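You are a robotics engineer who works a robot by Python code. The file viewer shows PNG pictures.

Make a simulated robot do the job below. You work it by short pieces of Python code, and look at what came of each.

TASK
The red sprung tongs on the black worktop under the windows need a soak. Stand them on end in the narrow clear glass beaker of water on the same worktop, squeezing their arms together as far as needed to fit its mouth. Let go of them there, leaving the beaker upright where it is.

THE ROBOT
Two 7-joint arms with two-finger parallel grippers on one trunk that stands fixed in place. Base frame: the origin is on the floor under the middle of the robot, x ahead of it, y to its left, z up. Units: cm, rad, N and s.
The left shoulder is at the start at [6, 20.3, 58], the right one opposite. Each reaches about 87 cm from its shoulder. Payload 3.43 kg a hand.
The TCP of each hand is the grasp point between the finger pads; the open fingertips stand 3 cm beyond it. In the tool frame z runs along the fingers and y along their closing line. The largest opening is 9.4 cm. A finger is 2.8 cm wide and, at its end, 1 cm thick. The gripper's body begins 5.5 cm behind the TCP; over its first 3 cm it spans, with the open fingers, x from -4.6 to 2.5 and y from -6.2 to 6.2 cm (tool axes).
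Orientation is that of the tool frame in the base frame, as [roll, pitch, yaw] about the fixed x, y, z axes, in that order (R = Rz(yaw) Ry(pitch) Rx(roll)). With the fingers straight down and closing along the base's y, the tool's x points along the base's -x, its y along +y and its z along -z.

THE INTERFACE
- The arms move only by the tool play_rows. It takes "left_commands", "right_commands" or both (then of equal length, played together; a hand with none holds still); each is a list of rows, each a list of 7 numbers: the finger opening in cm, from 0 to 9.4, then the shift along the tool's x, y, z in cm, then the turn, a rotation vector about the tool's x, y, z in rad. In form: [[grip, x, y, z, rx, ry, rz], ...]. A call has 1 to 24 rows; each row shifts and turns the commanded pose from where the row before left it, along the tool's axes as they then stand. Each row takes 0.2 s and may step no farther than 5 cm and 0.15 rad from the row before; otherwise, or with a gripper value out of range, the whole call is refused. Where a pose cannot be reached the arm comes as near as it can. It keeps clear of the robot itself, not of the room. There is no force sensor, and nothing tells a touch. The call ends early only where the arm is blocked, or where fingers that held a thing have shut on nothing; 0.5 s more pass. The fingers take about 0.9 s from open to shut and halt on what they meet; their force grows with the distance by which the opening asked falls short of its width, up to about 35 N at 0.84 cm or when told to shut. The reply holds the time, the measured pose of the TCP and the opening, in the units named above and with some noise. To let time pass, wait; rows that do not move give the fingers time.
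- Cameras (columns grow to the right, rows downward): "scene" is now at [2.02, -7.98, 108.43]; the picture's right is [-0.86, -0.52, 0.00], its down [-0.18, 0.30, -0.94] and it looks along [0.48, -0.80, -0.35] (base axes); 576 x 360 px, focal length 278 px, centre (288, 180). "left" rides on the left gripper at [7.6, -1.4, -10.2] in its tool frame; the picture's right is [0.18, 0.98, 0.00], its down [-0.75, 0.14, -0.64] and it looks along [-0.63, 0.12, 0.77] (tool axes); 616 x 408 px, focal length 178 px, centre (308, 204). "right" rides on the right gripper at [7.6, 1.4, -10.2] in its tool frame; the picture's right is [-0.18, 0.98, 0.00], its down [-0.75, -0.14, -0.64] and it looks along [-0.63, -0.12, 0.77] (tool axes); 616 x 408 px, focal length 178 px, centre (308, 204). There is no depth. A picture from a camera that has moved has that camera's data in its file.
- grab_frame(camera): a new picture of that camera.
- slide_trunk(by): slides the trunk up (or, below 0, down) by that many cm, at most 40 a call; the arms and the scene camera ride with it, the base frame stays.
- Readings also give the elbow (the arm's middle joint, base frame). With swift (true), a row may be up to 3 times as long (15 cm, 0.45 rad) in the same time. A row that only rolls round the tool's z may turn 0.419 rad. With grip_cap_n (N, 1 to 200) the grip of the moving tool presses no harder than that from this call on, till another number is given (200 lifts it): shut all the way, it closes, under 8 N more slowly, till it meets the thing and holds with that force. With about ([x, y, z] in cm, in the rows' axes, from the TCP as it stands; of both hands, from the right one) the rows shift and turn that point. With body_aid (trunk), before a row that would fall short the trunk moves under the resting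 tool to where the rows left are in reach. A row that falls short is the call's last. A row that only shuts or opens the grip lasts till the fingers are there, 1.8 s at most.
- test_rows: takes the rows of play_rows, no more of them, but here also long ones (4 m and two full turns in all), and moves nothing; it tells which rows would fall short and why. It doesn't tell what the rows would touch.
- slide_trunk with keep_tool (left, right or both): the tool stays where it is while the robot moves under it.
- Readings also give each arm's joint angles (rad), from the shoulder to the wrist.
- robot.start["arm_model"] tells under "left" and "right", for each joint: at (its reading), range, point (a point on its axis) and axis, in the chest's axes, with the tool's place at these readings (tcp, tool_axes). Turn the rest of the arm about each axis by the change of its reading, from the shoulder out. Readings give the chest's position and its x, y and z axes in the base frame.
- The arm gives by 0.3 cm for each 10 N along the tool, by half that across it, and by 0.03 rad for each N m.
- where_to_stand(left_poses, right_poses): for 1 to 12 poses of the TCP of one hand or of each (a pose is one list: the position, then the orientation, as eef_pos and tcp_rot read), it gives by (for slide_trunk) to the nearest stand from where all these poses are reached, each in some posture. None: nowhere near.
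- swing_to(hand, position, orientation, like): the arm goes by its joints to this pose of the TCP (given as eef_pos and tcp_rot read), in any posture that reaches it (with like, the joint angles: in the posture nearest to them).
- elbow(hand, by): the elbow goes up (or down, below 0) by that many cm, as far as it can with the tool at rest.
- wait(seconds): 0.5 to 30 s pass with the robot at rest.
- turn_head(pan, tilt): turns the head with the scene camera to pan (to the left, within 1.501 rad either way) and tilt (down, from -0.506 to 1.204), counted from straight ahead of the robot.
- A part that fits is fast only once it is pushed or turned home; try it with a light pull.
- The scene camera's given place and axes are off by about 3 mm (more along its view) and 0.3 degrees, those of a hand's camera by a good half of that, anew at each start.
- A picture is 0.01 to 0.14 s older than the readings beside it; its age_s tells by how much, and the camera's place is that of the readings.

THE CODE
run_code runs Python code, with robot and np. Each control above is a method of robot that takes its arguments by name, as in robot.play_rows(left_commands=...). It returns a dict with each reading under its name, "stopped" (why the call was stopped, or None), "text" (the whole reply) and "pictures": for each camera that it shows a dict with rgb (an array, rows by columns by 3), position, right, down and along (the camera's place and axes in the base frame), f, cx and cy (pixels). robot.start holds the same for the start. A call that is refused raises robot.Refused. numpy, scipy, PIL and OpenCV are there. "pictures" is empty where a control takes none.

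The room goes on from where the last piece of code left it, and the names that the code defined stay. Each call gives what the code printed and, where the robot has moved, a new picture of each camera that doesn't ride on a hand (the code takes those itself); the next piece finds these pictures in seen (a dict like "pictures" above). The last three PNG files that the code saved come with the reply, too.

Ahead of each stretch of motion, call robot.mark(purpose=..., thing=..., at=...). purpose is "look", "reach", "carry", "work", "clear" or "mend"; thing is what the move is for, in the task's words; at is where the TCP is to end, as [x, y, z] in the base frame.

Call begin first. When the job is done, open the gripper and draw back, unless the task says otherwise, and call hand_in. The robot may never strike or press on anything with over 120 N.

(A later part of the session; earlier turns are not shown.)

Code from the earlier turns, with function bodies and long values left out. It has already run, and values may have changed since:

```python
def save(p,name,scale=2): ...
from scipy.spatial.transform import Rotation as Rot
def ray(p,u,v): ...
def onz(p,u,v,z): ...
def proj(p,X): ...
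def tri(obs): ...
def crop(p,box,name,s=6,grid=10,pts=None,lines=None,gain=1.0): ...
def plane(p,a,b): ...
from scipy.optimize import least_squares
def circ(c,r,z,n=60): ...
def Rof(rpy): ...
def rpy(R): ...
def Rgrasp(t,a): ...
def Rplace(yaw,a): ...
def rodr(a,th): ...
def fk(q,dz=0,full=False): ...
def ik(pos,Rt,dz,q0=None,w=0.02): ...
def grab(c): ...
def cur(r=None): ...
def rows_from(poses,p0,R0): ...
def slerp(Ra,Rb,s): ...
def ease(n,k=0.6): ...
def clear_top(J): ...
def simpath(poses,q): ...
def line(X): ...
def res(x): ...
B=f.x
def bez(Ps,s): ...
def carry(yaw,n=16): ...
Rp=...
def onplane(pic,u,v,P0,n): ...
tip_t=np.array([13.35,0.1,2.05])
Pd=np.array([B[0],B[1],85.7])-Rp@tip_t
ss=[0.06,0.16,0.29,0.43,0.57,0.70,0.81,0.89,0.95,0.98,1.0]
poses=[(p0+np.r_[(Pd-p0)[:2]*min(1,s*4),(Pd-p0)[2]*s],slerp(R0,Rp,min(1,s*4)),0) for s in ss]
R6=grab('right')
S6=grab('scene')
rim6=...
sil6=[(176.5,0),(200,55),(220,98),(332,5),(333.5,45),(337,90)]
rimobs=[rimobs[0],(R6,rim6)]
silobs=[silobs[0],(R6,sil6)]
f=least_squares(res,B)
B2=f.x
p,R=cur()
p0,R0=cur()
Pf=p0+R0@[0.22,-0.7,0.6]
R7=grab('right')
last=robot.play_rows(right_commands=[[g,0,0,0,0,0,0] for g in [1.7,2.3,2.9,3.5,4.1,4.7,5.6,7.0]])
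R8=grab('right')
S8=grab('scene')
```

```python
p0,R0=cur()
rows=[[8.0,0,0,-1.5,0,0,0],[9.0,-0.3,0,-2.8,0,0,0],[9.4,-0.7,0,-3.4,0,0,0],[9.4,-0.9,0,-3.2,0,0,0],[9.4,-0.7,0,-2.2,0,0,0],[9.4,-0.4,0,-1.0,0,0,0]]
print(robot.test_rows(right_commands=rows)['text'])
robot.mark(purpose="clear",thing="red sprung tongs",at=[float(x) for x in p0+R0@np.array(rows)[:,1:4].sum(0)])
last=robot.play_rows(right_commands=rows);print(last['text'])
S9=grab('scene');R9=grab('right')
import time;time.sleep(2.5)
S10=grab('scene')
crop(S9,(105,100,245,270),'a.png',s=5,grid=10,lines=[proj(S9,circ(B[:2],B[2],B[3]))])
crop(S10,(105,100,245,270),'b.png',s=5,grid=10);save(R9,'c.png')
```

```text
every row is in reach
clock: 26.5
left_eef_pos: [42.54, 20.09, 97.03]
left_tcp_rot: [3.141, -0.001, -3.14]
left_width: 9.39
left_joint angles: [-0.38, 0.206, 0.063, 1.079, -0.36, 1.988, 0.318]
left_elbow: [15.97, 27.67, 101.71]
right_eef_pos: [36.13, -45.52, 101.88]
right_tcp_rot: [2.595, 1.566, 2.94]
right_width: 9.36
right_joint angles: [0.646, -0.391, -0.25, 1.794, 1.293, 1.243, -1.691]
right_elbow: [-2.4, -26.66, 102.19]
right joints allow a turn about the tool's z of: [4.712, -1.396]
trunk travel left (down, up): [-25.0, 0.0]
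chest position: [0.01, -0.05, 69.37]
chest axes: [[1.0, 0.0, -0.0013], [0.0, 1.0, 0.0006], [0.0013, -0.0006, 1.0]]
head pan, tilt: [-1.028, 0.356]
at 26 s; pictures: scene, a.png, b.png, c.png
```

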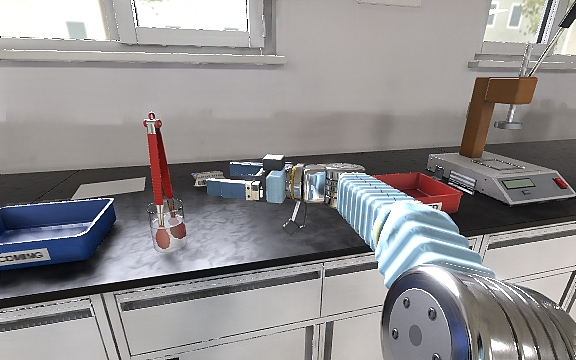

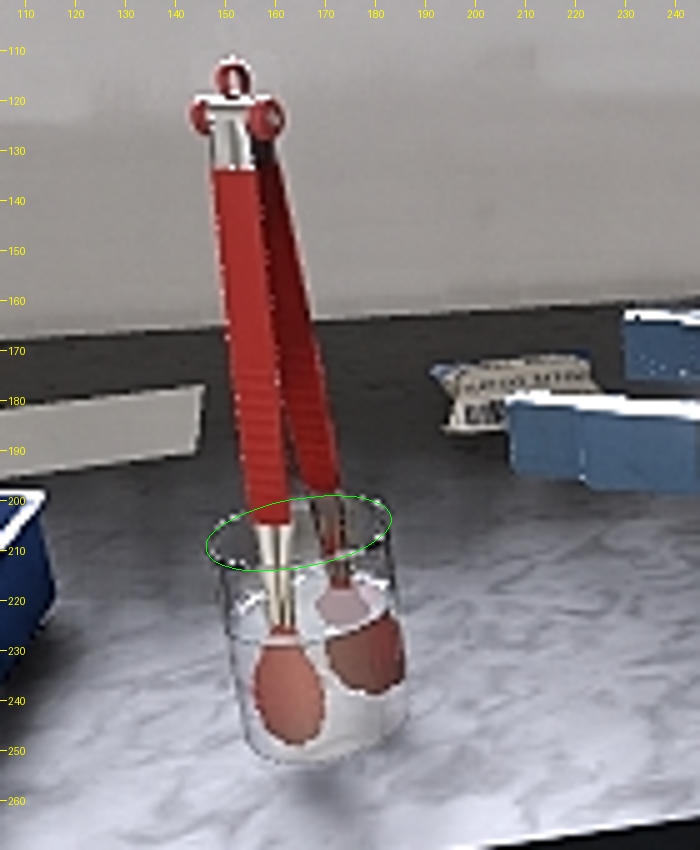

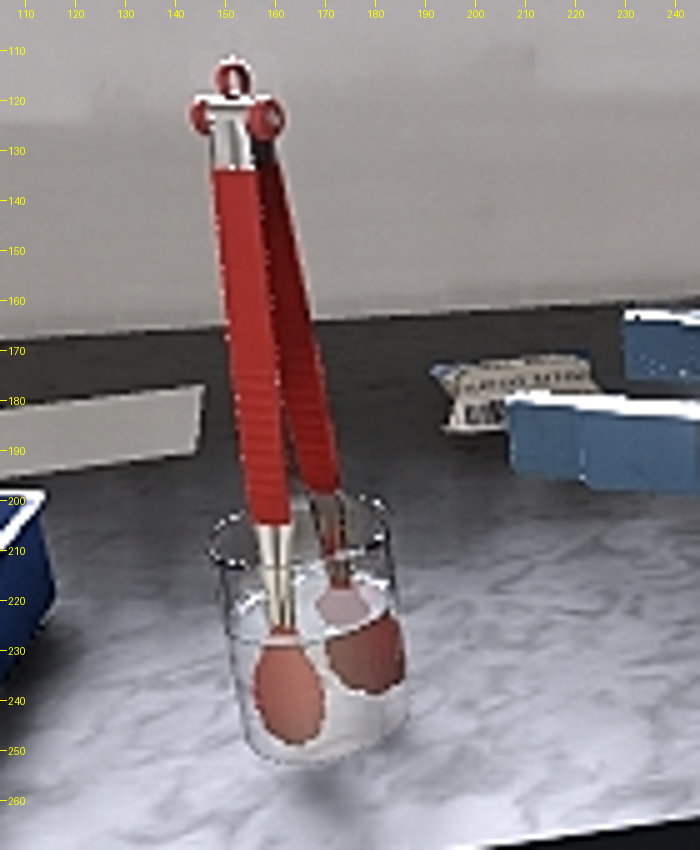

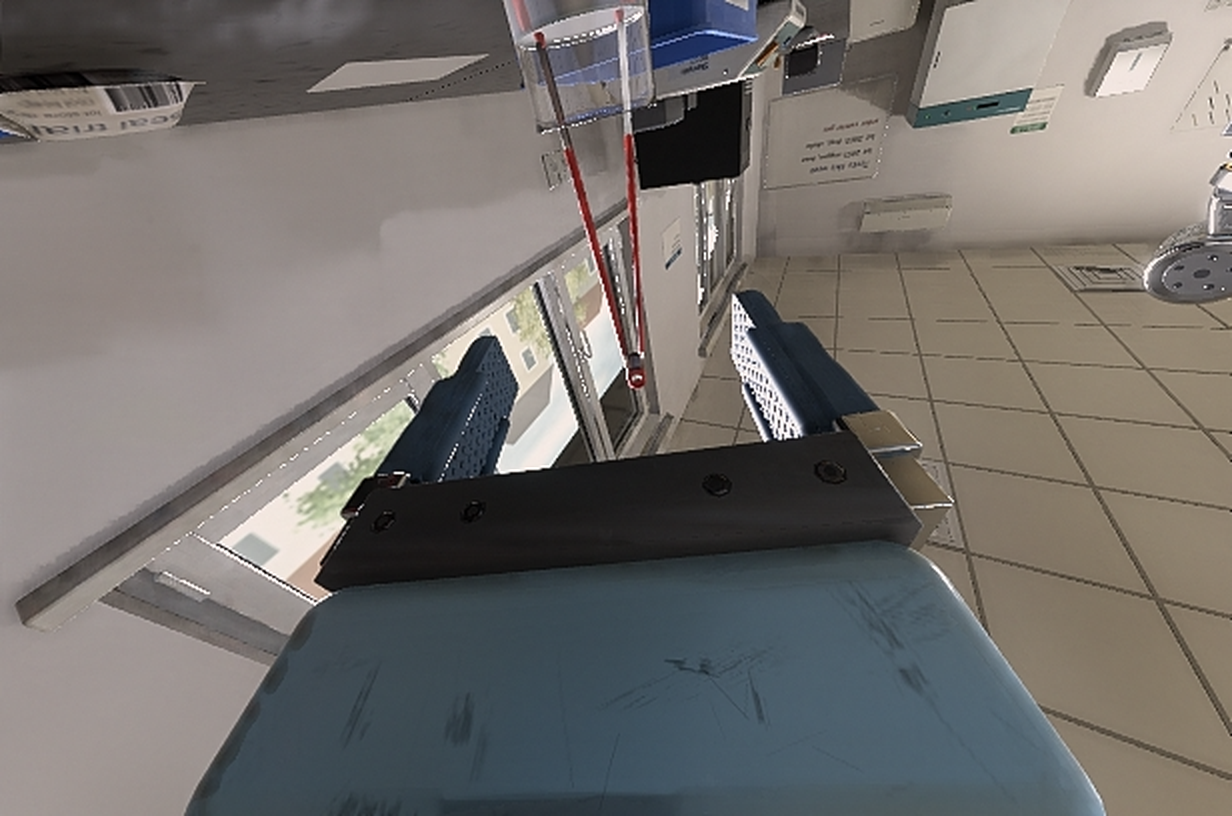

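Request:
hand_in()

```text
Handed in.
```

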